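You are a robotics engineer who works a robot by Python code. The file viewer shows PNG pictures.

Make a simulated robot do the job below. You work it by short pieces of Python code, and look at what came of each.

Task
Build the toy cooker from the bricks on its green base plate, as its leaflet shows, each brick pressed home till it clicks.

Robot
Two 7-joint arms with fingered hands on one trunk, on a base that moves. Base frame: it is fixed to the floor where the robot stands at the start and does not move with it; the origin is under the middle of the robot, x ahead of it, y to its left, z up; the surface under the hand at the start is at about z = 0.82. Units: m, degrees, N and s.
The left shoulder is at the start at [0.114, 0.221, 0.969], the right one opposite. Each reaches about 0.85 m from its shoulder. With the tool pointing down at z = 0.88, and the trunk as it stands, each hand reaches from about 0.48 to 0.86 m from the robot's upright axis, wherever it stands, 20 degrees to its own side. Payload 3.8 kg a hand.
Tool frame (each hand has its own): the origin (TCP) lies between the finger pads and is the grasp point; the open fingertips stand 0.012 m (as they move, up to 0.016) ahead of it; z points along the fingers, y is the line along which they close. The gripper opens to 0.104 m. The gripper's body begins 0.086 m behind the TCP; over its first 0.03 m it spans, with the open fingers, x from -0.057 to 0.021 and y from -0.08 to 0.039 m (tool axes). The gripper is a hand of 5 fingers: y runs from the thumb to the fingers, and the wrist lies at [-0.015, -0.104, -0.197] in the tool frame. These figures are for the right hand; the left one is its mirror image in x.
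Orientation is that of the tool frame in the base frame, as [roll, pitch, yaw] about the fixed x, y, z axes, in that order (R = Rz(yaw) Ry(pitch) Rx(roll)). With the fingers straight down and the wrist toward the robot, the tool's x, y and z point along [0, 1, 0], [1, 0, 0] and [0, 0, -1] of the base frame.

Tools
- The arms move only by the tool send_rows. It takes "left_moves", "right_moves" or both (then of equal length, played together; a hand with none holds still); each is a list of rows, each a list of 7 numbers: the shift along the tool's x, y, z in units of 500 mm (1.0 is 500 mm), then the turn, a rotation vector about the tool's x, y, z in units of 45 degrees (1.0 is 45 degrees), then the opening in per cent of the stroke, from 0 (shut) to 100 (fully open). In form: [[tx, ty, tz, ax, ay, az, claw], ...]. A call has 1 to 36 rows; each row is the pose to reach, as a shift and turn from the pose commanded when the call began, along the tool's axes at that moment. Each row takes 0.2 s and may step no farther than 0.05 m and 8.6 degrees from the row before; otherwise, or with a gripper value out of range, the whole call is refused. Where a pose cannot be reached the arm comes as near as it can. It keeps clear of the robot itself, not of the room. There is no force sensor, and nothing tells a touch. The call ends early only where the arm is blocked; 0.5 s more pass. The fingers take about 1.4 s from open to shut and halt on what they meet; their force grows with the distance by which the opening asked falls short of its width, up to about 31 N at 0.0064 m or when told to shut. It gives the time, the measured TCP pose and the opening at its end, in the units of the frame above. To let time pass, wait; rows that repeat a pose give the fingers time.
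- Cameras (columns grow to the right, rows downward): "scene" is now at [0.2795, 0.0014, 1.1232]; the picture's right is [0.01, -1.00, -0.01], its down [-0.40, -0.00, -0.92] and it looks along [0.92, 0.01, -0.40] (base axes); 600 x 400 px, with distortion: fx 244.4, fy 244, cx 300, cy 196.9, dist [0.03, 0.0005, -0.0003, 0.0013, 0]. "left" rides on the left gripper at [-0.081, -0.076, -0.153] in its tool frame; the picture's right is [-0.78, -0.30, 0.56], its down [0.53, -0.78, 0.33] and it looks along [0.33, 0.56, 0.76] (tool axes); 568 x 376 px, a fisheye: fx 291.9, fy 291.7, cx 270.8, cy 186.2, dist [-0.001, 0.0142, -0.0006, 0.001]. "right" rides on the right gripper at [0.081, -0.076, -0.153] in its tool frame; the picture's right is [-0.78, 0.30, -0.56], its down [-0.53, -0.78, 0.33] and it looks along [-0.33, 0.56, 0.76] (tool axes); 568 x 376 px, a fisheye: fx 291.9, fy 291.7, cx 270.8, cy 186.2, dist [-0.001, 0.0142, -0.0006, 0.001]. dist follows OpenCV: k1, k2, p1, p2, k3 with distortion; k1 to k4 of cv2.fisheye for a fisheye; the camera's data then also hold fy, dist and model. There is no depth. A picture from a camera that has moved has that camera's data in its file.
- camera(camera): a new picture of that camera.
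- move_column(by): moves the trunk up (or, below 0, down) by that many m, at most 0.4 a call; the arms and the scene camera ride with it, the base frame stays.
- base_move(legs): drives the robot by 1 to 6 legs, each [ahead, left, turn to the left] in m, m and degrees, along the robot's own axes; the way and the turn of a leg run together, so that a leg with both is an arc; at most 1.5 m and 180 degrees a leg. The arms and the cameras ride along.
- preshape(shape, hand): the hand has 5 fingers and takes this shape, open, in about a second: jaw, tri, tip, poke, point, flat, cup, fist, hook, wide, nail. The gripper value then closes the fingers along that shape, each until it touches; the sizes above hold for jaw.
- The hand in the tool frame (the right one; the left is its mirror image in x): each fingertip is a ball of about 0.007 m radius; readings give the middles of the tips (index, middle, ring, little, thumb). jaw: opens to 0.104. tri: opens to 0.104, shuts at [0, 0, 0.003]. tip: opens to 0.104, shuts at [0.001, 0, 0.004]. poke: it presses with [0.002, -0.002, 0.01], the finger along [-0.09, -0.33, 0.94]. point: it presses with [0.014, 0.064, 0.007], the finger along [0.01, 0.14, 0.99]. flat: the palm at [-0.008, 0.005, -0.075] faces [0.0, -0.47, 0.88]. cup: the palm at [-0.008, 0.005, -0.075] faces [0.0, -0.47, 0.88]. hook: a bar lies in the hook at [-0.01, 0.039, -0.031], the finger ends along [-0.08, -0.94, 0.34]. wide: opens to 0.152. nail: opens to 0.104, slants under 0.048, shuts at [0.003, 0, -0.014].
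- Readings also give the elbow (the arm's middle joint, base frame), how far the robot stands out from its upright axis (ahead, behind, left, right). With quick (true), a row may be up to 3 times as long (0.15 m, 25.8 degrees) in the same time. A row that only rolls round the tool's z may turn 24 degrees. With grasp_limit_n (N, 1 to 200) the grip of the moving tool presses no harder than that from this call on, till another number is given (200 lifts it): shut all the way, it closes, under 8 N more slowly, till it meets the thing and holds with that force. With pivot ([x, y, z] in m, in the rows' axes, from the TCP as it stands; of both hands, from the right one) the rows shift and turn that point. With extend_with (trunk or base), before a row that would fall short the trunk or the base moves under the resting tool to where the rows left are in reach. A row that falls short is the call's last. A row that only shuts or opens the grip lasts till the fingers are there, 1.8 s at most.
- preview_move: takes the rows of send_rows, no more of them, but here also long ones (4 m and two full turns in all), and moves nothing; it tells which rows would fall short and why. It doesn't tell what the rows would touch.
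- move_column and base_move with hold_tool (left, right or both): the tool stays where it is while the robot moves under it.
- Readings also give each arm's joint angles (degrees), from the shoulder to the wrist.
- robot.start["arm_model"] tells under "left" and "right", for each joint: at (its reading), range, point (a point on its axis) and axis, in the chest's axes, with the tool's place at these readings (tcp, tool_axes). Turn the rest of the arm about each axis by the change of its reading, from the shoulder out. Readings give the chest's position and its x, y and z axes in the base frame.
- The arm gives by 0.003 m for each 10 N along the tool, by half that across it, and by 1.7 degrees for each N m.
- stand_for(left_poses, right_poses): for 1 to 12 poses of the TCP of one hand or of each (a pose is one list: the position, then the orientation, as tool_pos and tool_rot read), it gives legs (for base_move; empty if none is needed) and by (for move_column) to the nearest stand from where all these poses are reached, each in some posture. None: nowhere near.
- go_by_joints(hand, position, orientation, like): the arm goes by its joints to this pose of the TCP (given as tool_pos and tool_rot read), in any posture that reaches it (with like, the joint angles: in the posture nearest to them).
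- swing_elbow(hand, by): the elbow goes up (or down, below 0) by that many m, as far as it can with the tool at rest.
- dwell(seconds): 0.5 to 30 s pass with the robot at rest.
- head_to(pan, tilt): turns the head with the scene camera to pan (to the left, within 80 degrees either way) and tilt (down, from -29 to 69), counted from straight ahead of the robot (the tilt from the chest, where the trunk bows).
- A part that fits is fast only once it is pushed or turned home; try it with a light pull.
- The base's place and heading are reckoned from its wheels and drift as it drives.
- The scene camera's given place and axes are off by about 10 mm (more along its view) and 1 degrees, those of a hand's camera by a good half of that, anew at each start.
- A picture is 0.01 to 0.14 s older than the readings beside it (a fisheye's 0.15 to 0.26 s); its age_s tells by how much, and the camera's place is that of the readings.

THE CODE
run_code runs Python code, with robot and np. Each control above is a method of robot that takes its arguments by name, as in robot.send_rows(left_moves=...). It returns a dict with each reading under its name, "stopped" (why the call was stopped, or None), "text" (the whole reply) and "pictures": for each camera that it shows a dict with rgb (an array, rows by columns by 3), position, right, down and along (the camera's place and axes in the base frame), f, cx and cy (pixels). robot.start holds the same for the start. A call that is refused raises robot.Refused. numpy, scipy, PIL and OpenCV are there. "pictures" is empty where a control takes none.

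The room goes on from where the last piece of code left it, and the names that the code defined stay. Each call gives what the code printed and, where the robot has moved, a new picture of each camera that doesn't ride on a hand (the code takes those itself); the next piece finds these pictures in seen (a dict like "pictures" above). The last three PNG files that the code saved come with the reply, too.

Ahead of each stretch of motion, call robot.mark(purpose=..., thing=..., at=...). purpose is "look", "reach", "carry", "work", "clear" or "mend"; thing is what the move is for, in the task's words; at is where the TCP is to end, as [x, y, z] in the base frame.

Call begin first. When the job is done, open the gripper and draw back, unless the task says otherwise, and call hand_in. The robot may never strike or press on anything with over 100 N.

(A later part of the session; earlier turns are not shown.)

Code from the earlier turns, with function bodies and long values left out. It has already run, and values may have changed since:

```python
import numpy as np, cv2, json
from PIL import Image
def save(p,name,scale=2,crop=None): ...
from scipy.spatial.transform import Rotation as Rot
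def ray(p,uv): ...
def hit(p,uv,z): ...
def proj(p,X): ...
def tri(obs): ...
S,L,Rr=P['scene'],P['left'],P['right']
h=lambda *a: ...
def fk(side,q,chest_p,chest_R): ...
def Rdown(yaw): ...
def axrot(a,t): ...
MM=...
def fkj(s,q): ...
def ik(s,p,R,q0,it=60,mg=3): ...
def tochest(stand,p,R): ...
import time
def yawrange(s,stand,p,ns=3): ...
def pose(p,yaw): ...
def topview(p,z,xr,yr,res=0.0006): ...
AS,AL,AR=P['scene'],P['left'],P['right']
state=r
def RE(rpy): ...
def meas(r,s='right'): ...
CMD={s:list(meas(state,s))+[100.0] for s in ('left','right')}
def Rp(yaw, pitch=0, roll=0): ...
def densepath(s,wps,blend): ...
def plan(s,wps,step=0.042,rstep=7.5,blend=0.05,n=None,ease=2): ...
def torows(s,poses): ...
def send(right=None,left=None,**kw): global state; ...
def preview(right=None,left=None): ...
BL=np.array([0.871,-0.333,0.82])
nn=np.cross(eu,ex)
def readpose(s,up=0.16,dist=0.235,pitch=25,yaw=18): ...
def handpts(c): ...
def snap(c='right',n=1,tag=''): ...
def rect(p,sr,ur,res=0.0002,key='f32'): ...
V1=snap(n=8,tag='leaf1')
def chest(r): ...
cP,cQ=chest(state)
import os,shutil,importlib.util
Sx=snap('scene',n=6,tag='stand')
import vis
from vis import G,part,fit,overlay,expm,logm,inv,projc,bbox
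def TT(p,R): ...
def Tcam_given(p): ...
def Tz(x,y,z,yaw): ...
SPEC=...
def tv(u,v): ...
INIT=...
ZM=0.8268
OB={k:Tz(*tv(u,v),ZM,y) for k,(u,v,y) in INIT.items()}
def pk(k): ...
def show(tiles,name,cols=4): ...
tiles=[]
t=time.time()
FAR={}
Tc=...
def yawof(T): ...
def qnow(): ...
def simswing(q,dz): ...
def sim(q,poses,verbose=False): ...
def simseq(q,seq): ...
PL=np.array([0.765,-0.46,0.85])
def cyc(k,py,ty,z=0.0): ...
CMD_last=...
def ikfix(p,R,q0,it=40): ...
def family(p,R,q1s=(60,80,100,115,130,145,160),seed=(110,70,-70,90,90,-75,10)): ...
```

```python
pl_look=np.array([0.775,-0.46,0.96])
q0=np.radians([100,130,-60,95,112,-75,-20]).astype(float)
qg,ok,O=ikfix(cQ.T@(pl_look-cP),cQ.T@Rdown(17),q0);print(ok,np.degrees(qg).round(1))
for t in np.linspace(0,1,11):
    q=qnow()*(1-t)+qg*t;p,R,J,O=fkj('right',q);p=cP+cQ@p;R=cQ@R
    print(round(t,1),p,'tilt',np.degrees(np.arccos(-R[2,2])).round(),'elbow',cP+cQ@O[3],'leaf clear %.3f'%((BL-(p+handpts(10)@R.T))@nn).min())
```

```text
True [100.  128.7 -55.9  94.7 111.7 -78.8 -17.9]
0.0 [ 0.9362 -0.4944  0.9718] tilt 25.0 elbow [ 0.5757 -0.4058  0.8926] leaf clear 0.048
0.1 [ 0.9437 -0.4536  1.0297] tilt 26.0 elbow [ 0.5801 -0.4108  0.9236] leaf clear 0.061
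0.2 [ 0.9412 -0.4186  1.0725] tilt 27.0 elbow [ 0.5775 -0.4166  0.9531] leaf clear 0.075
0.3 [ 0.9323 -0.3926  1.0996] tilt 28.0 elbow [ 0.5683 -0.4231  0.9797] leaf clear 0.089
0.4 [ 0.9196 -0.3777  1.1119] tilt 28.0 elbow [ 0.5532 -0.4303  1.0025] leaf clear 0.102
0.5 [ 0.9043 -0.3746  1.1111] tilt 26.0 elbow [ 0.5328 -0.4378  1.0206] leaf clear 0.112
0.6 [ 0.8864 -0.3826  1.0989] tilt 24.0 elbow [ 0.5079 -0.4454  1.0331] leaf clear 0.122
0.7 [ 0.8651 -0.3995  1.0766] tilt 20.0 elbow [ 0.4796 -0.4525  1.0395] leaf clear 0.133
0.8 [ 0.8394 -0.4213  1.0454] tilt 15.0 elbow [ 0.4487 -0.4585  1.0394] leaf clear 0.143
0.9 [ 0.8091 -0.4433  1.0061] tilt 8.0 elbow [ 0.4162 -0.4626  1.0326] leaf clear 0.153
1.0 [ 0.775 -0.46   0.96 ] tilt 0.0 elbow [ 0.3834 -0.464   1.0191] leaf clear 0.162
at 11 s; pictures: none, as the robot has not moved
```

```python
pl_look=np.array([0.775,-0.485,0.94])
qg,ok,O=ikfix(cQ.T@(pl_look-cP),cQ.T@Rdown(17),np.radians([103,130,-60,95,112,-75,-20]).astype(float))
robot.mark(purpose='look',thing='the green base plate',at=[float(x) for x in pl_look])
r=robot.go_by_joints(hand='right',position=[float(x) for x in pl_look],orientation=[180.0,0.0,107.0],like=[float(x) for x in np.degrees(qg)])
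state=r;CMD['right']=[pl_look,Rdown(17),10.0]
print(r['stopped'],r['right_tool_pos'],r['right_tool_rot'],r['right_joint angles'],r['right_elbow'])
time.sleep(0.3)
V2=snap(n=4,tag='plate1');save(V2,'a.png',2)
r=robot.preshape(shape='tri',hand='right');state=r;CMD['right'][2]=100.0
print(r['text'])
time.sleep(0.3)
V3=snap(n=4,tag='plate1tri');save(V3,'b.png',2)
```

```text
None [0.7748, -0.485, 0.94] [180.0, -0.1, 107.1] [101.5, 129.0, -60.2, 91.2, 112.2, -77.5, -23.1] [0.3863, -0.4628, 1.0092]
time: 15.1
left_tool_pos: [0.5176, 0.3604, 1.3211]
left_tool_rot: [134.9, -0.1, 116.9]
left_width: 0.0299
left_shape: jaw
left_fingertips: [[-0.0053, 0.0229, 0.0041], [0.0105, 0.0222, 0.0044], [0.0273, 0.0235, 0.0001], [0.0427, 0.0257, -0.0118], [0.0, -0.0228, 0.0034]]
left_joint angles: [159.1, 49.8, -58.0, 101.8, 70.0, -98.0, 44.2]
left_elbow: [0.2263, 0.4609, 1.1339]
right_tool_pos: [0.7748, -0.485, 0.9404]
right_tool_rot: [180.0, 0.0, 107.1]
right_width: 0.0977
right_shape: tri
right_fingertips: [[0.008, 0.0558, 0.0037], [-0.0102, 0.0561, 0.0043], [-0.0251, -0.008, -0.0528], [-0.0355, -0.0081, -0.0582], [0.0001, -0.0574, 0.0013]]
right_joint angles: [101.4, 129.0, -60.1, 91.2, 112.1, -77.6, -23.1]
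right_elbow: [0.3863, -0.4628, 1.0092]
trunk travel left (down, up): [-0.075, 0.381]
robot x, y, heading: [0.203, -0.0321, 27.3]
stands out: [0.488, 0.363, 0.506, 0.73]
chest position: [0.2757, 0.0033, 0.9841]
chest axes: [[0.8247, 0.4282, -0.3694], [-0.4608, 0.8875, 0.0001], [0.3279, 0.1702, 0.9293]]
head pan, tilt: [-33.0, 10.0]
at 18 s; pictures: scene, a.png, b.png
```

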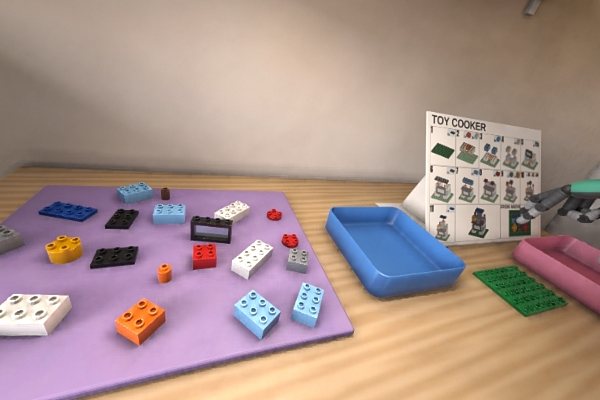

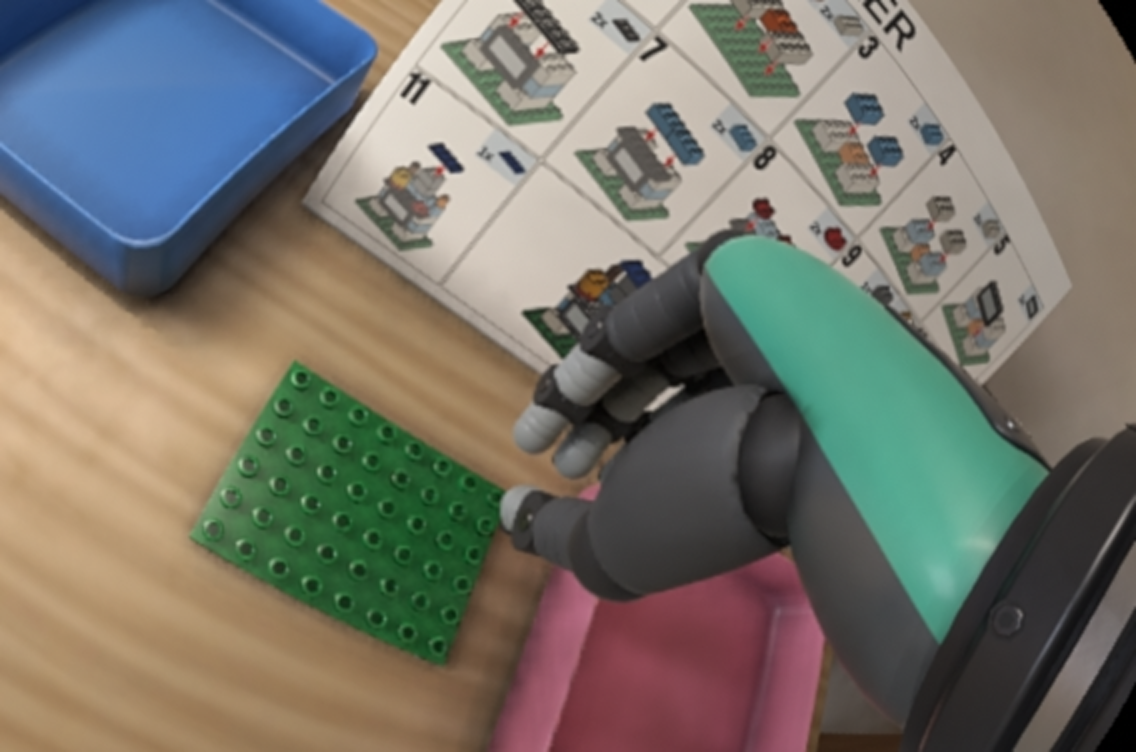

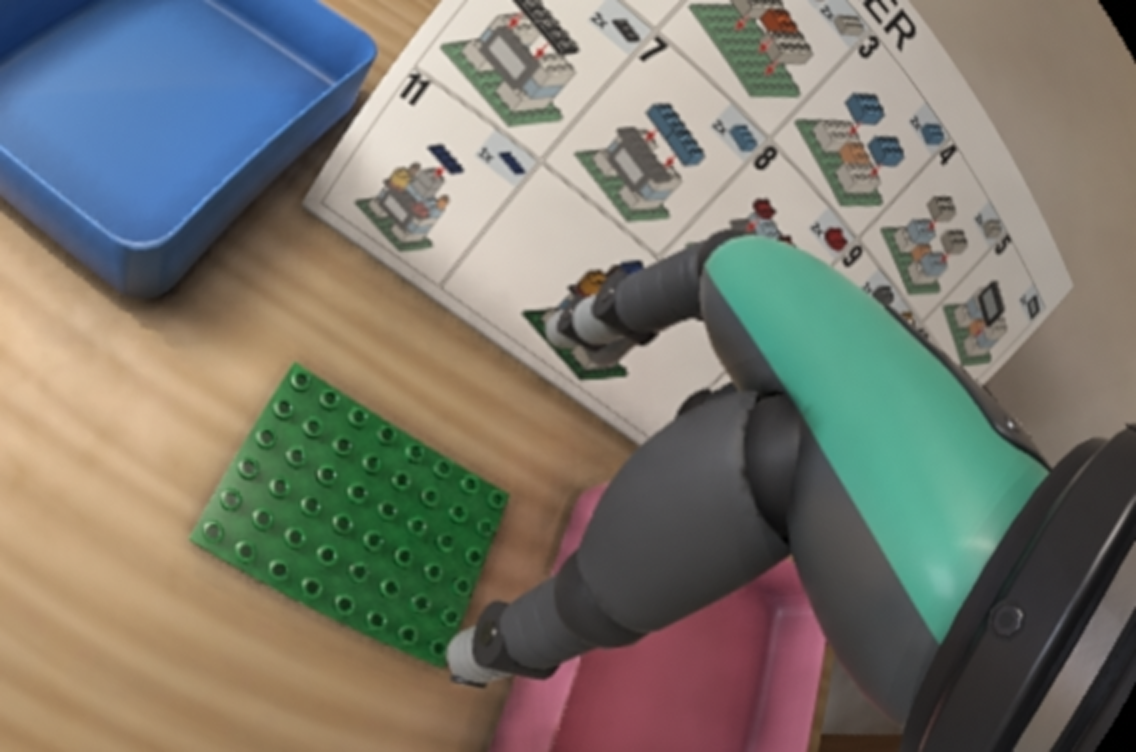

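```python
Image.fromarray(rect(V2,(0.15,0.47),(0.16,0.3),0.00025)).save('c.png')
c4=hit(V3,[h(295,362),h(510,494),h(443,667),h(191,538)],0.826);print(c4,np.linalg.norm(c4-np.roll(c4,1,0),axis=1))
d=c4[1]-c4[0]+c4[2]-c4[3]
TP=Tz(*c4.mean(0),np.degrees(np.arctan2(d[1],d[0])))
BASE=part(8,6,1,'box',(0,0,-0.0064))
def polymask(*polys):
    m=np.zeros((376,568),np.uint8)
    for P_ in polys: cv2.fillPoly(m,[np.round(np.array(P_)).astype(np.int32)],1)
    return m>0
mk=polymask([(220,318),(240,300),(290,260),(400,260),(400,376),(220,345)])
Tc=Tcam_given(V3);b=dict(T=inv(Tc)@TP,parts=[BASE]);t=time.time()
o=fit(V3,[b],mk,sched=(2.5,2.5,2.5,1.5,1.5,0,0,0,0),verbose=True);print(time.time()-t)
T=Tc@b['T'];print(T[:3,3],Rot.from_matrix(T[:3,:3]).as_euler('xyz',degrees=True),np.sqrt(np.diag(b['C']))*1000)
im,ov=overlay(V3,[b],o['roi'],6,mk,1.4);Image.fromarray(ov).save('a.png')
show([cv2.resize(np.clip(x*1.5,0,255).astype(np.uint8),None,fx=4,fy=4,interpolation=cv2.INTER_CUBIC) for x in (o['img'],o['syn'])],'b.png')
```

```text
[[ 0.7873 -0.3883  0.826 ]
 [ 0.8261 -0.5145  0.826 ]
 [ 0.7308 -0.5423  0.826 ]
 [ 0.6936 -0.4164  0.826 ]] [0.0979 0.132  0.0992 0.1314]
0 2.5 sc 4.9 cost 0.0813 [-0.34 -0.83  3.32 35.23 19.57  6.21]
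1 2.5 sc 4.4 cost 0.0704 [-0.02 -0.57  1.3  16.62  4.16  2.18]
2 2.5 sc 4.2 cost 0.0668 [ 0.02 -0.43  0.85  1.32  3.66  0.44]
3 1.5 sc 7.0 cost 0.1749 [ -0.34  -0.43   1.73 -31.26  -7.02   0.24]
4 1.5 sc 6.8 cost 0.1710 [ -0.27  -0.23   1.3  -12.42   3.01   0.  ]
5 0 sc 11.5 cost 0.3826 [ -0.65   0.04   0.8  -12.13 -21.32  -4.85]
6 0 sc 10.9 cost 0.3558 [ -0.48   0.03   0.56  -9.02 -10.98  -4.51]
7 0 sc 10.4 cost 0.3332 [-0.35 -0.02  0.26 -3.02 -6.65 -3.56]
8 0 sc 9.9 cost 0.3170 [-0.2  -0.01 -0.02  0.48 -3.26 -1.9 ]
5.099352836608887
[ 0.7562 -0.4639  0.8359] [ -0.6712  -0.8545 -73.4258] [0.0618 0.0875 0.2701 4.2845 3.5582 1.0705]
at 18 s; pictures: c.png, a.png, b.png
```

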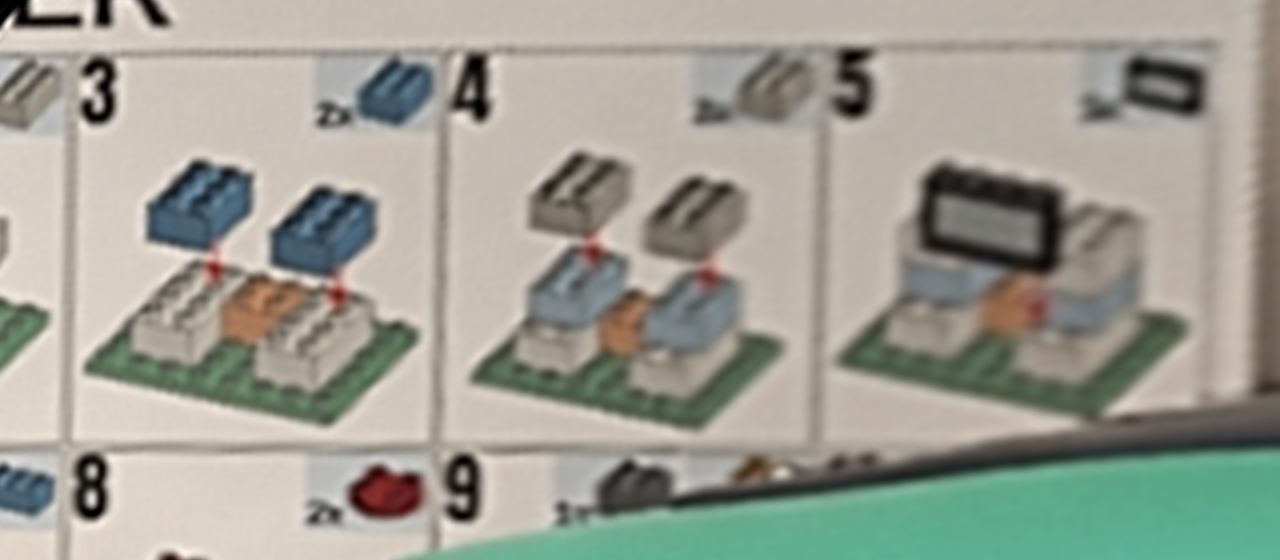

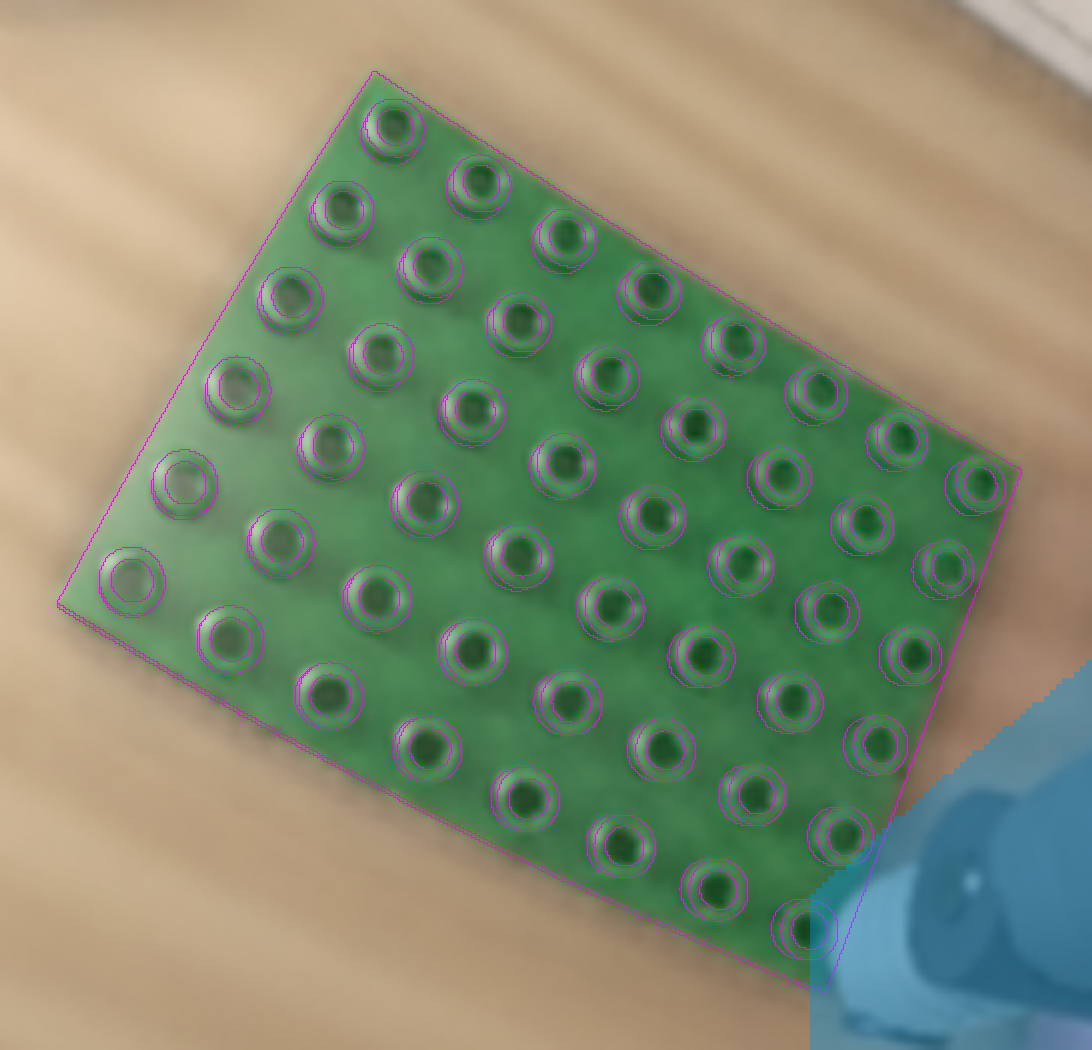

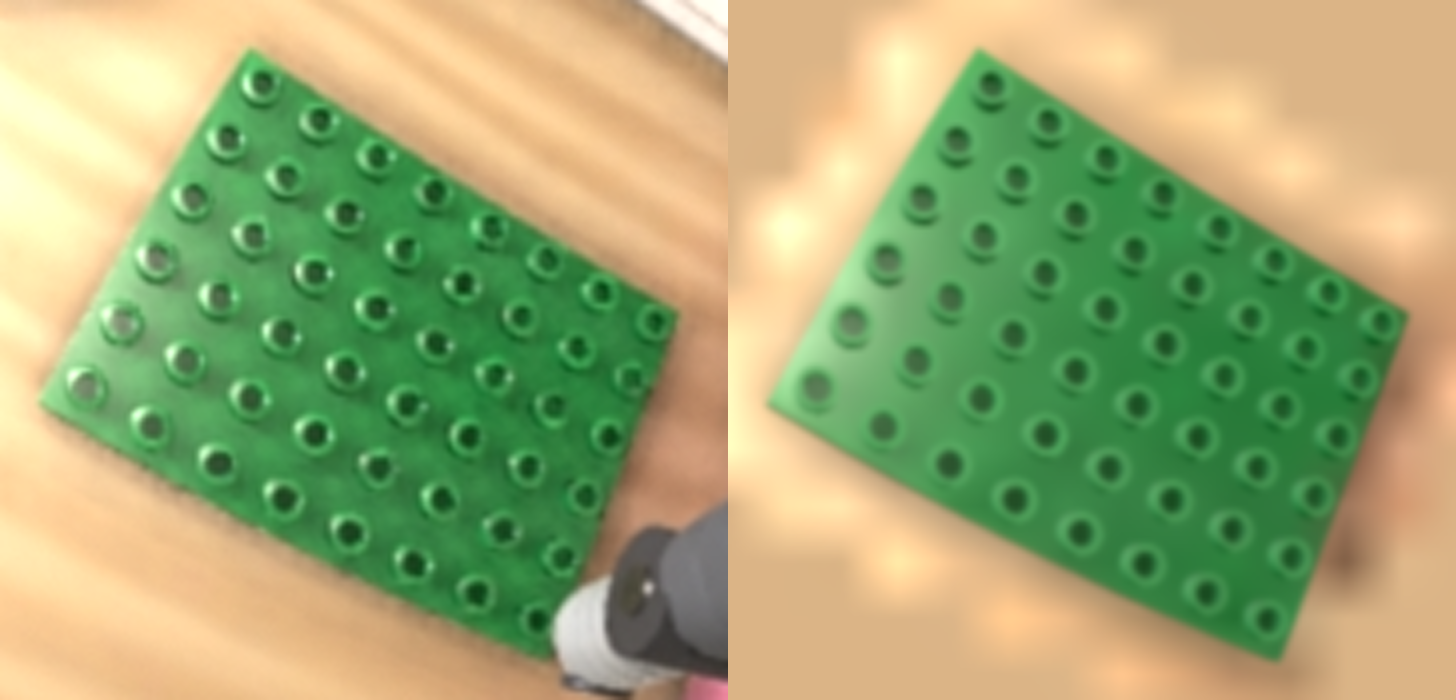

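```python
s=open('vis.py').read()
s=s.replace("o=im.copy();o[e]=(255,0,255)","o=im.copy();o[e]=np.where(im[e].mean(1,keepdims=True)>170,np.array([[90,0,90]]),np.array([[255,255,255]]))")
s=s.replace("img=p.get('f32',p['rgb']).astype(np.float32)\n    free","img=255*(np.clip(p.get('f32',p['rgb']).astype(np.float32),0,255)/255)**G.get('gam',1.0)\n    free")
open('vis.py','w').write(s);importlib.reload(vis)
from vis import G,part,fit,overlay,expm,logm,inv,projc,bbox
import copy
def rep(T): return '%s %s'%(np.round(T[:3,3]*1000,1),np.round(Rot.from_matrix(T[:3,:3]).as_euler('xyz',degrees=True),2))
o=fit(V3,[b],mk,sched=(0,)*6);print(rep(Tc@b['T']),o['cost'])
Ts=Tcam_given(Sx);SB={}
for k,uv in (('orange',(140,318)),('lb1',(257,310)),('lb2',(309,302))):
    c=hit(Sx,uv,ZM+0.016)[0];T=OB[k].copy();T[:2,3]=c[:2]
    bb=dict(T=inv(Ts)@T,parts=pk(k),sig=[0.02]*3+[0.02,0.02,0.2]);o=fit(Sx,[bb],sched=(2.5,2.5,2.5,1.5,1.5,1.5,0,0,0,0,0,0));SB[k]=bb;print(k,rep(Ts@bb['T']),o['cost'])
def trial(**kw):
    old=dict(G);G.update(kw);out=[]
    b2=copy.deepcopy(b);out.append(fit(V3,[b2],mk,sched=(0,0,0))['cost']);z=(Tc@b2['T'])[2,3]
    for k in SB: b3=copy.deepcopy(SB[k]);out.append(fit(Sx,[b3],sched=(0,0,0))['cost'])
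    G.clear();G.update(old);print(kw,np.round(out,4),round(z,4))
trial()
for kw in [dict(ri=0.0025),dict(ri=0.0021),dict(rs=0.0043),dict(rs=0.005),dict(hs=0.0034),dict(hs=0.0046),dict(psf=0.7),dict(psf=1.1),dict(hp=0.006),dict(hp=0.0068)]: trial(**kw)
```

```text
Traceback (most recent call last):
  File "code26", line 5, in <module>
    open('vis.py','w').write(s);importlib.reload(vis)
                                ~~~~~~~~~~~~~~~~^^^^^
ImportError: module vis not in sys.modules
at 18 s; pictures: none, as the robot has not moved
```

```python
import types
def loadvis():
    global vis,G,part,fit,overlay,expm,logm,inv,projc,bbox
    vis=types.ModuleType('vis');exec(open('vis.py').read(),vis.__dict__)
    G,part,fit,overlay,expm,logm,inv,projc,bbox=[getattr(vis,n) for n in 'G part fit overlay expm logm inv projc bbox'.split()]
loadvis()
import copy
def rep(T): return '%s %s'%(np.round(T[:3,3]*1000,1),np.round(Rot.from_matrix(T[:3,:3]).as_euler('xyz',degrees=True),2))
o=fit(V3,[b],mk,sched=(0,)*6);print(rep(Tc@b['T']),o['cost'])
Ts=Tcam_given(Sx);SB={}
for k,uv in (('orange',(140,318)),('lb1',(257,310)),('lb2',(309,302))):
    c=hit(Sx,uv,ZM+0.016)[0];T=OB[k].copy();T[:2,3]=c[:2]
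    bb=dict(T=inv(Ts)@T,parts=pk(k),sig=[0.02]*3+[0.02,0.02,0.2]);o=fit(Sx,[bb],sched=(2.5,2.5,2.5,1.5,1.5,1.5,0,0,0,0,0,0));SB[k]=bb;print(k,rep(Ts@bb['T']),o['cost'])
def trial(**kw):
    old=dict(G);G.update(kw);out=[]
    b2=copy.deepcopy(b);out.append(fit(V3,[b2],mk,sched=(0,0,0))['cost']);z=(Tc@b2['T'])[2,3]
    for k in SB: b3=copy.deepcopy(SB[k]);out.append(fit(Sx,[b3],sched=(0,0,0))['cost'])
    G.clear();G.update(old);print(kw,np.round(out,4),round(z,4))
trial()
for kw in [dict(ri=0.0025),dict(ri=0.0021),dict(rs=0.0043),dict(rs=0.005),dict(hs=0.0034),dict(hs=0.0046),dict(psf=0.7),dict(psf=1.1),dict(hp=0.006),dict(hp=0.0068)]: trial(**kw)
```

```text
[ 756.2 -463.7  835.3] [ -0.26  -0.77 -73.45] 0.3017284849885336
orange [648.9 146.7 824.4] [  0.34  -0.02 -25.89] 0.42635618156434807
lb1 [664.9  22.4 827. ] [ 0.02  0.32 51.46] 0.433400872017126
lb2 [684.3 -44.6 827.4] [ -0.46   0.26 -19.42] 0.4096577398751283
{} [0.301  0.4158 0.4357 0.4005] 0.8352
{'ri': 0.0025} [0.3038 0.4309 0.4587 0.4248] 0.835
{'ri': 0.0021} [0.3188 0.4623 0.4939 0.4467] 0.8349
{'rs': 0.0043} [0.2954 0.4374 0.4535 0.4201] 0.835
{'rs': 0.005} [0.3132 0.4302 0.4482 0.4061] 0.8355
{'hs': 0.0034} [0.3026 0.4264 0.4314 0.4044] 0.8357
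{'hs': 0.0046} [0.301  0.4107 0.4469 0.4098] 0.8349
{'psf': 0.7} [0.3037 0.4158 0.4357 0.4005] 0.8359
{'psf': 1.1} [0.3102 0.4158 0.4357 0.4005] 0.8346
{'hp': 0.006} [0.3012 0.4327 0.4421 0.3962] 0.8356
{'hp': 0.0068} [0.3011 0.4039 0.4426 0.3995] 0.8349
at 18 s; pictures: none, as the robot has not moved
```

```python
G['hs']=0.0042;G['ri']=0.0029;G['psf']=0.85
PLT=Tc@b['T'];FITS=[dict(pic=V3,obj='plate',T=b['T'].copy(),H=b['H'].copy())]
UP=np.array([0,0,1.])
def check(wps,**kw):
    ps=plan('right',wps,**kw);q,txt=sim(qnow(),ps);print(len(ps),txt);o=preview(ps);return ps
po=OB['orange'][:3,3]
ps=check([((0.77,-0.12,0.95),Rdown(35),70),(po+0.10*UP,Rdown(64),55),(po+0.018*UP,Rdown(64),55)],blend=0.15)
for k,y in (('w4b',-30),('w4b',60),('w4c',-32),('w4c',58),('lb1',-38),('lb1',52),('lb2',-19),('lb2',71),('lb2',-109),('w3a',92),('w3a',2),('w3b',82),('win',2),('win',92)):
    p=OB[k][:3,3];print('--',k,y)
    ps=plan('right',[((0.8,-0.12,0.95),Rdown((17+y)/2),70),(p+0.08*UP,Rdown(y),55),(p+0.018*UP,Rdown(y),55)],blend=0.15);q,txt=sim(qnow(),ps);print(len(ps),txt)
    print(robot.preview_move(right_moves=torows('right',ps[:36]))['text'].split('\n')[0])
```

```text
20 bad 0 minelbow 0.899 margin 11 end elbow [ 0.69  -0.229  0.899] q [ 90  42 -55 133  64 -90  44]
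every row is in reach
right fingertips at the last pose, as now bent (base frame): [[0.644, 0.206, 0.841], [0.662, 0.201, 0.841], [0.647, 0.135, 0.9], [0.657, 0.128, 0.907], [0.602, 0.099, 0.843]]
-- w4b -30
17 bad 0 minelbow 1.015 margin 1 end elbow [ 0.63  -0.225  1.159] q [-16 146  50 123  94 -89 130]
every row is in reach
-- w4b 60
17 bad 0 minelbow 0.927 margin 14 end elbow [ 0.637 -0.357  0.927] q [ 82  69 -44 130  79 -76  24]
every row is in reach
-- w4c -32
18 bad 2 minelbow 1.012 margin 1 end elbow [ 0.701 -0.183  1.012] q [ -59  146   89   91   63 -110  109]
every row is in reach
-- w4c 58
18 bad 0 minelbow 0.904 margin 18 end elbow [ 0.681 -0.268  0.904] q [ 88  49 -47 100  71 -80  11]
every row is in reach
-- lb1 -38
17 bad 0 minelbow 1.015 margin 1 end elbow [ 0.639 -0.216  1.149] q [ -21  146   64  134  104 -101  152]
every row is in reach
-- lb1 52
17 bad 3 minelbow 0.873 margin 1 end elbow [ 0.649 -0.317  0.873] q [  69   56  -27  143   73 -100   42]
right hand would fall short: row 15, 16, 17 (row 15: joint 4 at its end (1 is at the shoulder); short by 0.03 m and 2.0 degrees; the last pose is in reach with the trunk moved by 0.1 m; with extend_with the robot looks for a place from which the rows are in reach)
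-- lb2 -19
16 bad 3 minelbow 1.015 margin 1 end elbow [ 0.609 -0.315  1.135] q [ -7 128  50 143  94 -95 124]
right hand would fall short: row 14, 15, 16 (row 14: joint 4, 6 at its end (1 is at the shoulder); short by 0.028 m and 2.0 degrees; the last pose is in reach with the trunk moved by 0.1 m; with extend_with the robot looks for a place from which the rows are in reach)
-- lb2 71
16 bad 2 minelbow 0.998 margin 1 end elbow [ 0.527 -0.443  1.002] q [ 85 101 -47 143 107 -60   1]
right hand would fall short: row 15, 16 (row 15: joint 4 at its end (1 is at the shoulder); short by 0.014 m and 0.0 degrees; the last pose is in reach with the trunk moved by 0.05 m; with extend_with the robot looks for a place from which the rows are in reach)
-- lb2 -109
20 bad 4 minelbow 1.016 margin 1 end elbow [ 0.587 -0.255  1.19 ] q [ -1 146  28 120 138 -95 171]
right hand would fall short: row 17, 18, 19, 20 (row 17: joint 2, 7 at its end (1 is at the shoulder); short by 0.009 m and 3.0 degrees; another posture of the arm reaches the last pose; with extend_with the robot looks for a place from which the rows are in reach)
-- w3a 92
22 bad 0 minelbow 0.920 margin 18 end elbow [ 0.698 -0.149  0.92 ] q [ 98  27 -64 108  76 -76  12]
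every row is in reach
-- w3a 2
22 bad 0 minelbow 0.930 margin 1 end elbow [ 0.674 -0.055  1.018] q [ 121    9  -86  102   66 -110  113]
every row is in reach
-- w3b 82
24 bad 0 minelbow 0.934 margin 18 end elbow [ 0.682 -0.071  0.934] q [103  12 -70 104  65 -79  34]
every row is in reach
-- win 2
18 bad 0 minelbow 0.926 margin 1 end elbow [ 0.7   -0.21   0.935] q [ 101   39  -66  114   49 -110   84]
every row is in reach
-- win 92
18 bad 0 minelbow 0.916 margin 18 end elbow [ 0.684 -0.266  0.916] q [ 92  49 -53 102  92 -78 -17]
every row is in reach
at 27 s; pictures: scene
```

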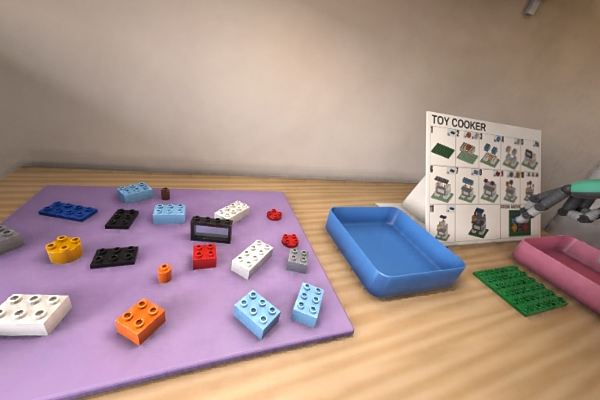

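```python
robot.mark(purpose='reach',thing='the orange 2x2 brick (trunk up for elbow room)',at=[0.775,-0.485,1.05])
r=robot.move_column(by=0.11);state=r;print(r['text'])
cP,cQ=chest(r)
CMD['right']=list(meas(r))+[100.0];CMD['left']=list(meas(r,'left'))+[30.0]
time.sleep(0.3)
V4=snap(n=4,tag='plate2');save(V4,'a.png',2)
```

```text
time: 29.0
left_tool_pos: [0.5199, 0.3592, 1.4297]
left_tool_rot: [134.7, -0.1, 116.8]
left_width: 0.0299
left_shape: jaw
left_fingertips: [[-0.0053, 0.0229, 0.0041], [0.0105, 0.0222, 0.0044], [0.0273, 0.0235, 0.0001], [0.0427, 0.0257, -0.0118], [0.0, -0.0228, 0.0034]]
left_joint angles: [122.4, 37.9, -32.4, 103.8, 48.6, -106.0, 35.4]
left_elbow: [0.2749, 0.4418, 1.216]
right_tool_pos: [0.7754, -0.4838, 1.0495]
right_tool_rot: [-179.9, -0.2, 107.1]
right_width: 0.0973
right_shape: tri
right_fingertips: [[0.0087, 0.0568, 0.0042], [-0.0093, 0.0597, 0.0045], [-0.0252, -0.0068, -0.0548], [-0.0369, -0.0089, -0.0622], [0.0003, -0.0588, 0.0016]]
right_joint angles: [89.1, 123.0, -62.5, 90.5, 109.3, -72.4, -19.6]
right_elbow: [0.3702, -0.4855, 1.1448]
trunk travel left (down, up): [-0.185, 0.271]
robot x, y, heading: [0.203, -0.0321, 27.3]
stands out: [0.489, 0.363, 0.468, 0.73]
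chest position: [0.2309, -0.0195, 1.1101]
chest axes: [[0.871, 0.4523, -0.1919], [-0.4608, 0.8875, 0.0], [0.1703, 0.0884, 0.9814]]
head pan, tilt: [-33.0, 10.0]
at 31 s; pictures: scene, a.png
```

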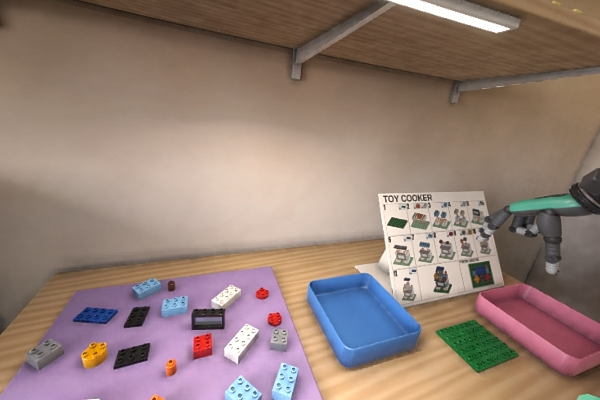

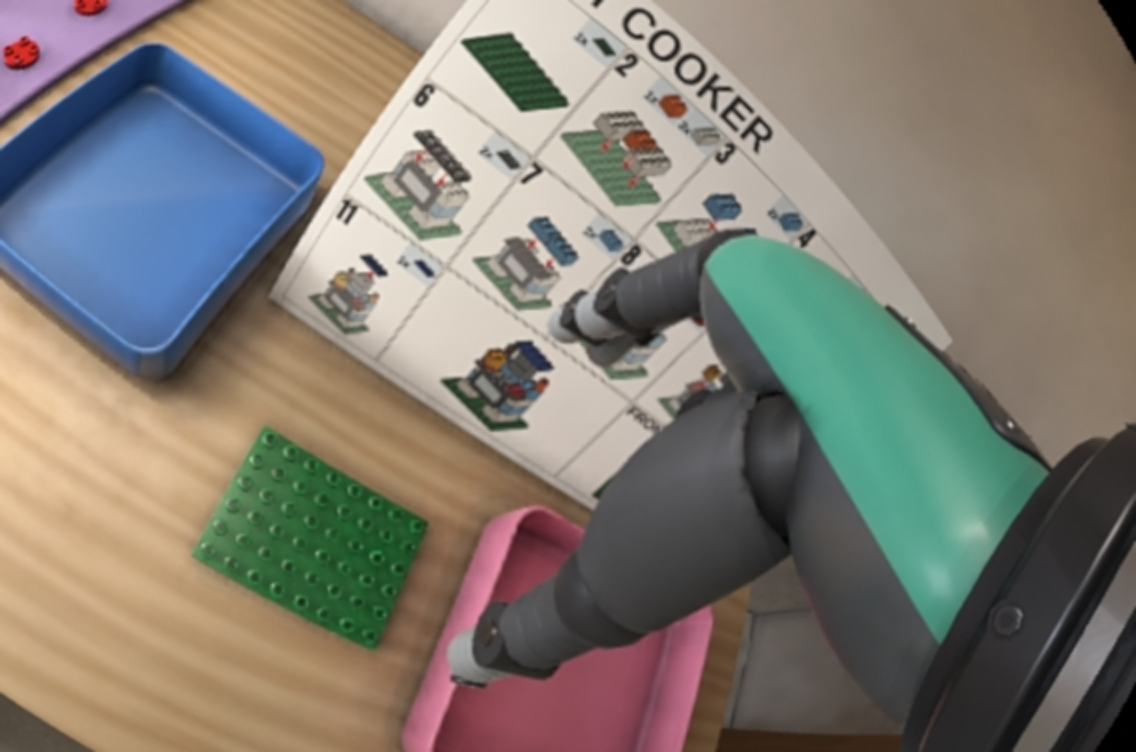

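```python
S5=snap('scene',tag='up')
nU=np.array([np.cos(np.radians(16)),np.sin(np.radians(16)),0])
X,e=tri([(S5,(293,79)),(AS,h(1058,29)),(S,h(993,18))]);print('far bracket?',tri([(S5,(451,102)),(AS,h(1058,29)),(S,h(993,18))]))
Xb=tri([(S5,(451,102)),(AS,h(1058,29)),(S,h(993,18))])[0];uw=Xb@nU;print('wall u',uw)
d=ray(S5,(296,47))[0];t=(uw-S5['position']@nU)/(d@nU);Xr=S5['position']+t*d;print('shelf underside at wall',Xr)
for uv in ((390,2),(545,3),(598,30)): x=hit(S5,uv,Xr[2])[0];print(uv,x,'u',x@nU)
print('left hand u',np.array(state['left_tool_pos'])@nU)
Tc=Tcam_given(V4);b=dict(T=inv(Tc)@PLT,parts=[BASE]);o=fit(V4,[b],None,sched=(2.5,2.5,1.5,1.5,0,0,0,0,0,0));print(rep(Tc@b['T']),o['cost'],rep(PLT))
FITS.append(dict(pic=V4,obj='plate',T=b['T'].copy(),H=b['H'].copy()))
for k,y in (('orange',64),('w4b',-30),('w4b',60),('w4c',-32),('w4c',58),('lb1',-38),('lb1',52),('lb2',-19),('lb2',71),('w3a',92),('w3a',2),('w3b',82),('win',2),('bk1',18),('bk2',98),('bk2',8),('lb3',17),('lb4',50),('rp1',11),('rp1',101),('rp2',56),('yel',87),('grey1',83),('grey2',63),('brown',45),('o11',45),('blue',-6),('blue',84)):
    p=OB[k][:3,3]
    ps=plan('right',[((0.8,-0.12,0.97),Rdown((17+y)/2),70),(p+0.08*UP,Rdown(y),55),(p+0.018*UP,Rdown(y),55)],blend=0.15);q,txt=sim(qnow(),ps);print(k,y,len(ps),txt)
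    if 'bad 0' not in txt or 'margin 1 ' in txt: print('      ',robot.preview_move(right_moves=torows('right',ps[:36]))['text'].split('\n')[0])
```

```text
far bracket? (array([ 1.3315, -0.6459,  1.36  ]), [np.float64(0.005861164221105083), np.float64(0.0016934419664290598), np.float64(0.0043125706691042745)])
wall u 1.1018639454021704
shelf underside at wall [ 1.1574 -0.0388  1.4326]
(390, 2) [ 0.8188 -0.1513  1.4326] u 0.745408031196158
(545, 3) [ 0.7632 -0.3345  1.4326] u 0.6413871270642824
(598, 30) [ 0.8185 -0.4862  1.4326] u 0.6527422527550927
left hand u 0.5987688939277982
[ 756.  -464.7  834.6] [ -1.54  -0.04 -73.36] 0.28190251084458984 [ 756.2 -463.7  835.3] [ -0.26  -0.77 -73.45]
orange 64 20 bad 0 minelbow 1.011 margin 14 end elbow [ 0.635 -0.274  1.011] q [ 75  46 -74 124  49 -68  41]
w4b -30 17 bad 0 minelbow 1.038 margin 1 end elbow [ 0.653 -0.246  1.055] q [  89   42  -87  113   49 -111  123]
       every row is in reach
w4b 60 17 bad 0 minelbow 1.044 margin 21 end elbow [ 0.598 -0.369  1.044] q [ 71  67 -68 120  65 -56  22]
w4c -32 18 bad 0 minelbow 0.998 margin 2 end elbow [ 0.639 -0.164  0.998] q [  76   24  -63   78   26 -107   96]
w4c 58 18 bad 0 minelbow 1.024 margin 24 end elbow [ 0.638 -0.278  1.024] q [ 77  47 -66  87  70 -58   6]
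lb1 -38 18 bad 0 minelbow 1.057 margin 1 end elbow [ 0.66  -0.22   1.114] q [ 105   37 -105  126   69 -111  153]
       every row is in reach
lb1 52 18 bad 0 minelbow 1.049 margin 1 end elbow [ 0.58  -0.393  1.049] q [ 68  73 -70 142  48 -64  49]
       every row is in reach
lb2 -19 16 bad 0 minelbow 1.046 margin 1 end elbow [ 0.615 -0.344  1.046] q [  79   62  -82  141   43 -111  119]
       every row is in reach
lb2 71 16 bad 0 minelbow 1.100 margin 5 end elbow [ 0.522 -0.447  1.1  ] q [ 71  92 -73 138  78 -44   5]
w3a 92 22 bad 0 minelbow 1.018 margin 24 end elbow [ 0.648 -0.176  1.018] q [ 82  28 -77  98  71 -59   3]
w3a 2 22 bad 0 minelbow 1.002 margin 1 end elbow [ 0.615 -0.076  1.002] q [  80    7  -79   94   33 -108  100]
       every row is in reach
w3b 82 24 bad 0 minelbow 1.015 margin 20 end elbow [ 0.632 -0.105  1.015] q [ 83  13 -81  95  56 -63  28]
win 2 18 bad 0 minelbow 0.994 margin 14 end elbow [ 0.639 -0.223  0.994] q [ 73  35 -67 103  32 -96  81]
bk1 18 21 bad 0 minelbow 0.999 margin 18 end elbow [ 0.636 -0.14   0.999] q [ 78  20 -74  95  33 -91  76]
bk2 98 22 bad 0 minelbow 1.042 margin 24 end elbow [ 0.635 -0.094  1.042] q [ 87  12 -70  45  94 -64 -46]
bk2 8 22 bad 0 minelbow 1.018 margin 18 end elbow [ 0.621 -0.077  1.018] q [ 82   7 -71  65  31 -85  72]
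lb3 17 20 bad 0 minelbow 1.008 margin 20 end elbow [ 0.642 -0.156  1.008] q [ 79  23 -69  80  35 -80  63]
lb4 50 22 bad 0 minelbow 1.047 margin 24 end elbow [ 0.619 -0.058  1.047] q [ 88   4 -67  35  60 -55   7]
rp1 11 15 bad 0 minelbow 1.031 margin 19 end elbow [ 0.596 -0.368  1.031] q [ 65  66 -61 119  42 -78  69]
rp1 101 17 bad 0 minelbow 1.053 margin 24 end elbow [ 0.607 -0.36   1.053] q [ 77  66 -70  92 110 -66 -56]
rp2 56 16 bad 0 minelbow 1.035 margin 24 end elbow [ 0.619 -0.333  1.035] q [ 74  59 -64  89  77 -55  -2]
yel 87 23 bad 0 minelbow 1.024 margin 24 end elbow [ 0.642 -0.133  1.024] q [ 83  19 -74  76  76 -58  -7]
grey1 83 16 bad 0 minelbow 1.074 margin 24 end elbow [ 0.566 -0.412  1.074] q [ 74  79 -71 115  98 -51 -26]
grey2 63 24 bad 0 minelbow 1.030 margin 23 end elbow [ 0.611 -0.052  1.03 ] q [ 85   2 -75  60  56 -59  22]
brown 45 21 bad 0 minelbow 1.032 margin 23 end elbow [ 0.64  -0.116  1.032] q [ 85  16 -67  52  56 -58  17]
o11 45 20 bad 0 minelbow 1.004 margin 18 end elbow [ 0.638 -0.254  1.004] q [ 74  42 -72 117  43 -76  54]
blue -6 24 bad 3 minelbow 1.031 margin 1 end elbow [0.533 0.043 1.073] q [ 94 -22 -90  16  49 -73  79]
       right hand would fall short: row 22, 23, 24 (row 22: joint 2 at its end (1 is at the shoulder); short by 0.012 m and 0.0 degrees; the last pose is in reach with the trunk moved by -0.05 m; with extend_with the robot looks for a place from which the rows are in reach)
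blue 84 24 bad 2 minelbow 1.058 margin 6 end elbow [0.578 0.004 1.07 ] q [ 93 -13 -65   8  87 -57 -44]
       right hand would fall short: row 23, 24 (row 23: the arm is stretched; short by 0.008 m and 0.0 degrees; the last pose is in reach with the trunk moved by -0.15 m; with extend_with the robot looks for a place from which the rows are in reach)
at 40 s; pictures: scene
```

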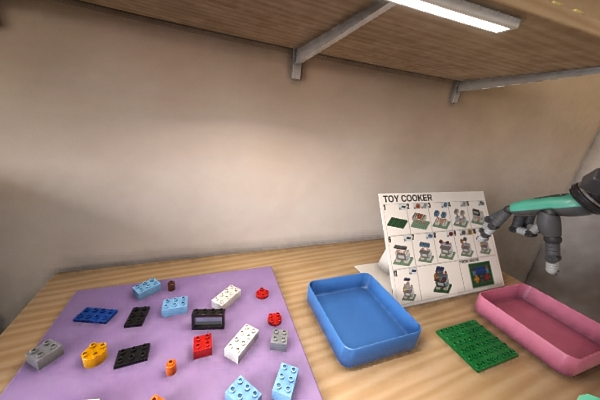

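```python
Lx=snap('left');save(Lx,'a.png',1.5)
```

```text
at 42 s; pictures: a.png
```

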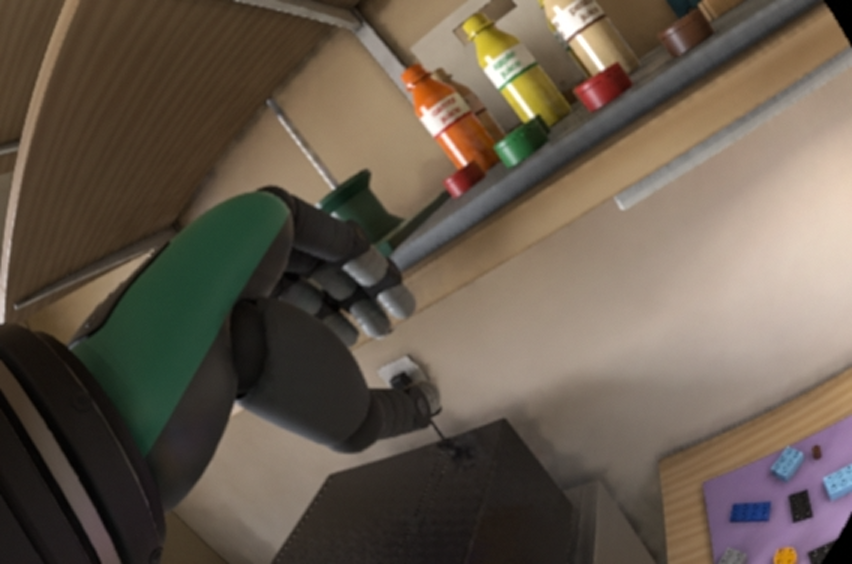

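```python
po=OB['orange'][:3,3];yo=yawof(OB['orange'])+90
pr=plan('right',[((0.76,-0.12,0.99),Rdown(35),75),(po+0.12*UP,Rdown(yo),60),(po+0.07*UP,Rdown(yo),60)],blend=0.15)
pl=plan('left',[((0.485,0.355,1.35),Rp(27,45),30)],n=len(pr))
print(sim(qnow(),pr)[1]);o=preview(pr,pl)
if o['text'].startswith('every row'):
    robot.mark(purpose='reach',thing='the orange 2x2 brick',at=[float(x) for x in po+0.018*UP])
    r=send(pr,pl);time.sleep(0.3)
    V5=snap(n=3,tag='orange hover');save(V5,'a.png',2)
```

```text
bad 0 minelbow 1.022 margin 11 end elbow [ 0.641 -0.267  1.022] q [ 77  45 -67 125  56 -75  39]
every row is in reach
left fingertips at the last pose, as now bent (base frame): [[0.503, 0.359, 1.365], [0.494, 0.373, 1.364], [0.486, 0.387, 1.369], [0.472, 0.397, 1.378], [0.47, 0.349, 1.334]]
right fingertips at the last pose, as now bent (base frame): [[0.646, 0.206, 0.891], [0.663, 0.2, 0.891], [0.648, 0.134, 0.95], [0.658, 0.127, 0.957], [0.603, 0.098, 0.893]]
right t 49.0 pos [0.6301 0.1487 0.8949] err mm [ 2.2 -3.4 -2. ] rot err [ 0.   -0.22  0.15] w 0.0627 elbow [0.6391, -0.2721, 1.025] q [77.4, 45.9, -68.1, 125.8, 55.9, -73.8, 39.2]
left t 49.0 pos [0.484  0.3544 1.3505] err mm [-1.  -0.6  0.5] rot err [-0.13  0.04  0.1 ] w 0.0299 elbow [0.2121, 0.4756, 1.1715] q [114.6, 54.0, -31.6, 123.7, 59.4, -103.4, 46.6]
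at 49 s; pictures: scene, a.png
```

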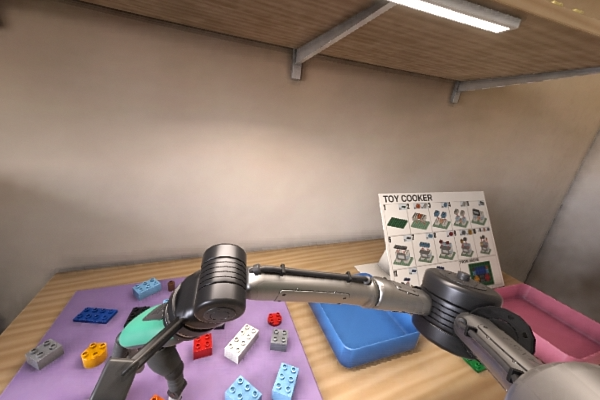

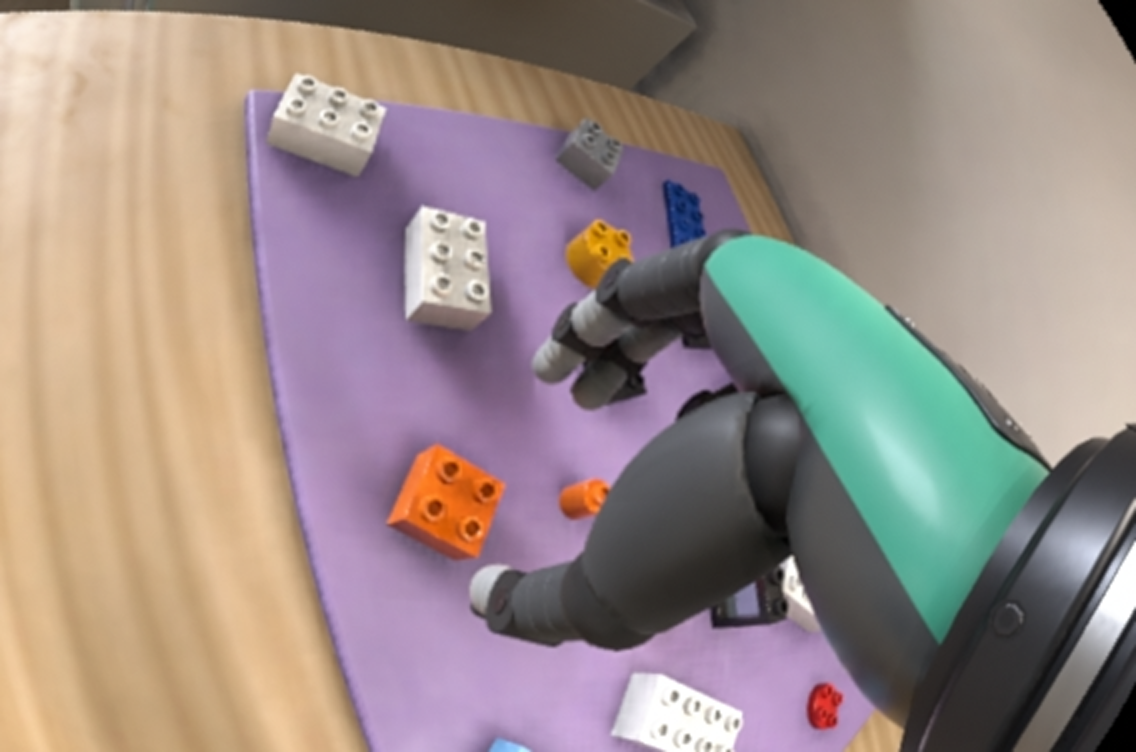

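```python
Xs=[inv(TT(*p['tool']))@Tcam_given(p) for p in (V1,V2,V3,V4,V5)]
for x in Xs: print(rep(x))
X0=TT(np.mean([x[:3,3] for x in Xs],0),Rot.from_matrix([x[:3,:3] for x in Xs]).mean().as_matrix())
XC=X0.copy()
def Ttool(p): return Tcam_given(p)@inv(X0)
def Tcam(p): return Ttool(p)@XC
for k,bb in FAR.items():
    if k in('blue','o11','brown'):continue
    b=dict(T=bb['T'].copy(),parts=pk(k),sig=[0.01,0.01,0.003,0.01,0.01,0.3]);o=fit(AR,[b],sched=(0,0,0,0))
    FITS.append(dict(pic=AR,obj=k,T=b['T'].copy(),H=b['H'].copy(),far=True))
def search(p,b,mask=None,rng=10,stp=2.0):
    # coarse shift search by edge strength along the model's outline
    img=cv2.GaussianBlur(p.get('f32',p['rgb']).astype(np.float32),(0,0),1.0)
    gx=cv2.Sobel(img,cv2.CV_32F,1,0);gy=cv2.Sobel(img,cv2.CV_32F,0,1)
    roi=bbox(p,b['T'],b['parts'],3);t,lab,_,_,_,_=vis.render(p,[b],roi);H=roi[3]-roi[1];W=roi[2]-roi[0]
    sil=cv2.GaussianBlur((lab>0).reshape(H,3,W,3).mean((1,3)).astype(np.float32),(0,0),1.0);sx=cv2.Sobel(sil,cv2.CV_32F,1,0);sy=cv2.Sobel(sil,cv2.CV_32F,0,1)
    ys,xs=np.nonzero(np.hypot(sx,sy)>1.5);n=np.hypot(sx,sy)[ys,xs];nx=sx[ys,xs]/n;ny=sy[ys,xs]/n;best=(-1,0,0)
    for dy in range(-rng,rng+1):
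        for dx in range(-rng,rng+1):
            u=np.clip(xs+roi[0]+dx,0,567);v=np.clip(ys+roi[1]+dy,0,375);g=np.linalg.norm(gx[v,u]*nx[:,None]+gy[v,u]*ny[:,None],axis=1)
            if mask is not None:g=g*~mask[v,u]
            sc=np.minimum(g,150).mean()
            if sc>best[0]:best=(sc,dx,dy)
    c=b['T'][:3,3];uv=projc(p,c)[0];D=vis.raytab(p);f=lambda u,v:D[int(np.clip(v*3+1,0,1127)),int(np.clip(u*3+1,0,1703))]
    b['T']=b['T'].copy();b['T'][:3,3]=c+(f(uv[0]+best[1],uv[1]+best[2])-f(*uv))*np.linalg.norm(c);return best
mk5=polymask([(260,185),(275,150),(305,130),(350,115),(568,115),(568,376),(400,376),(330,330),(230,322),(230,280),(285,270),(310,230),(280,205)])
tiles=[]
for k in ('orange','w3a','w3b','grey2'):
    b=dict(T=inv(Tcam(V5))@OB[k],parts=pk(k),sig=[0.01,0.01,0.01,0.02,0.02,0.2]);print(search(V5,b,mk5))
    o=fit(V5,[b],mk5,sched=(2.5,1.5,1.5,0,0,0,0,0,0));print(k,rep(Tcam(V5)@b['T']),rep(OB[k]),round(o['cost'],3),np.round(b['step']*1000,2))
    FITS.append(dict(pic=V5,obj=k,T=b['T'].copy(),H=b['H'].copy()));tiles.append(overlay(V5,[b],o['roi'],7,mk5,1.1)[1])
show(tiles,'a.png',2)
```

```text
[  81.7  -76.5 -153.2] [ 23.49  33.85 159.15]
[  81.6  -76.7 -152.8] [ 23.77  33.84 159.19]
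[  81.4  -76.6 -152.8] [ 23.76  33.81 159.18]
[  81.8  -78.3 -152.5] [ 23.89  33.9  159.29]
[  82.9  -75.4 -152.1] [ 23.62  33.93 159.33]
(np.float32(139.34717), -7, 1)
orange [618.1 149.7 834.9] [  0.83  -0.52 -25.57] [627.9 152.1 826.9] [  0.01   0.02 -25.65] 0.279 [ 0.   -0.   -0.   -0.13 -0.2  -0.02]
(np.float32(128.00543), -5, -4)
w3a [619.5 253.6 835.3] [-1.17 -0.25 92.29] [629.4 256.8 826.9] [-0.02 -0.01 92.39] 0.307 [-0.23  0.17  0.24  1.41  1.91 -1.26]
(np.float32(126.89808), -8, -5)
w3b [555.2 318.9 833.8] [ 0.41 -0.79 -7.47] [564.6 322.  826.9] [ 0.01  0.02 -7.88] 0.39 [ 0.01 -0.07  0.05 -0.57 -0.25 -0.18]
(np.float32(91.805504), 3, -3)
grey2 [719.6 370.4 832.7] [  0.86  -0.03 -24.31] [718.7 369.2 826.8] [ -0.01   0.01 -27.3 ] 0.198 [-0.04  0.03 -0.02  0.6   0.34  2.4 ]
at 49 s; pictures: a.png
```

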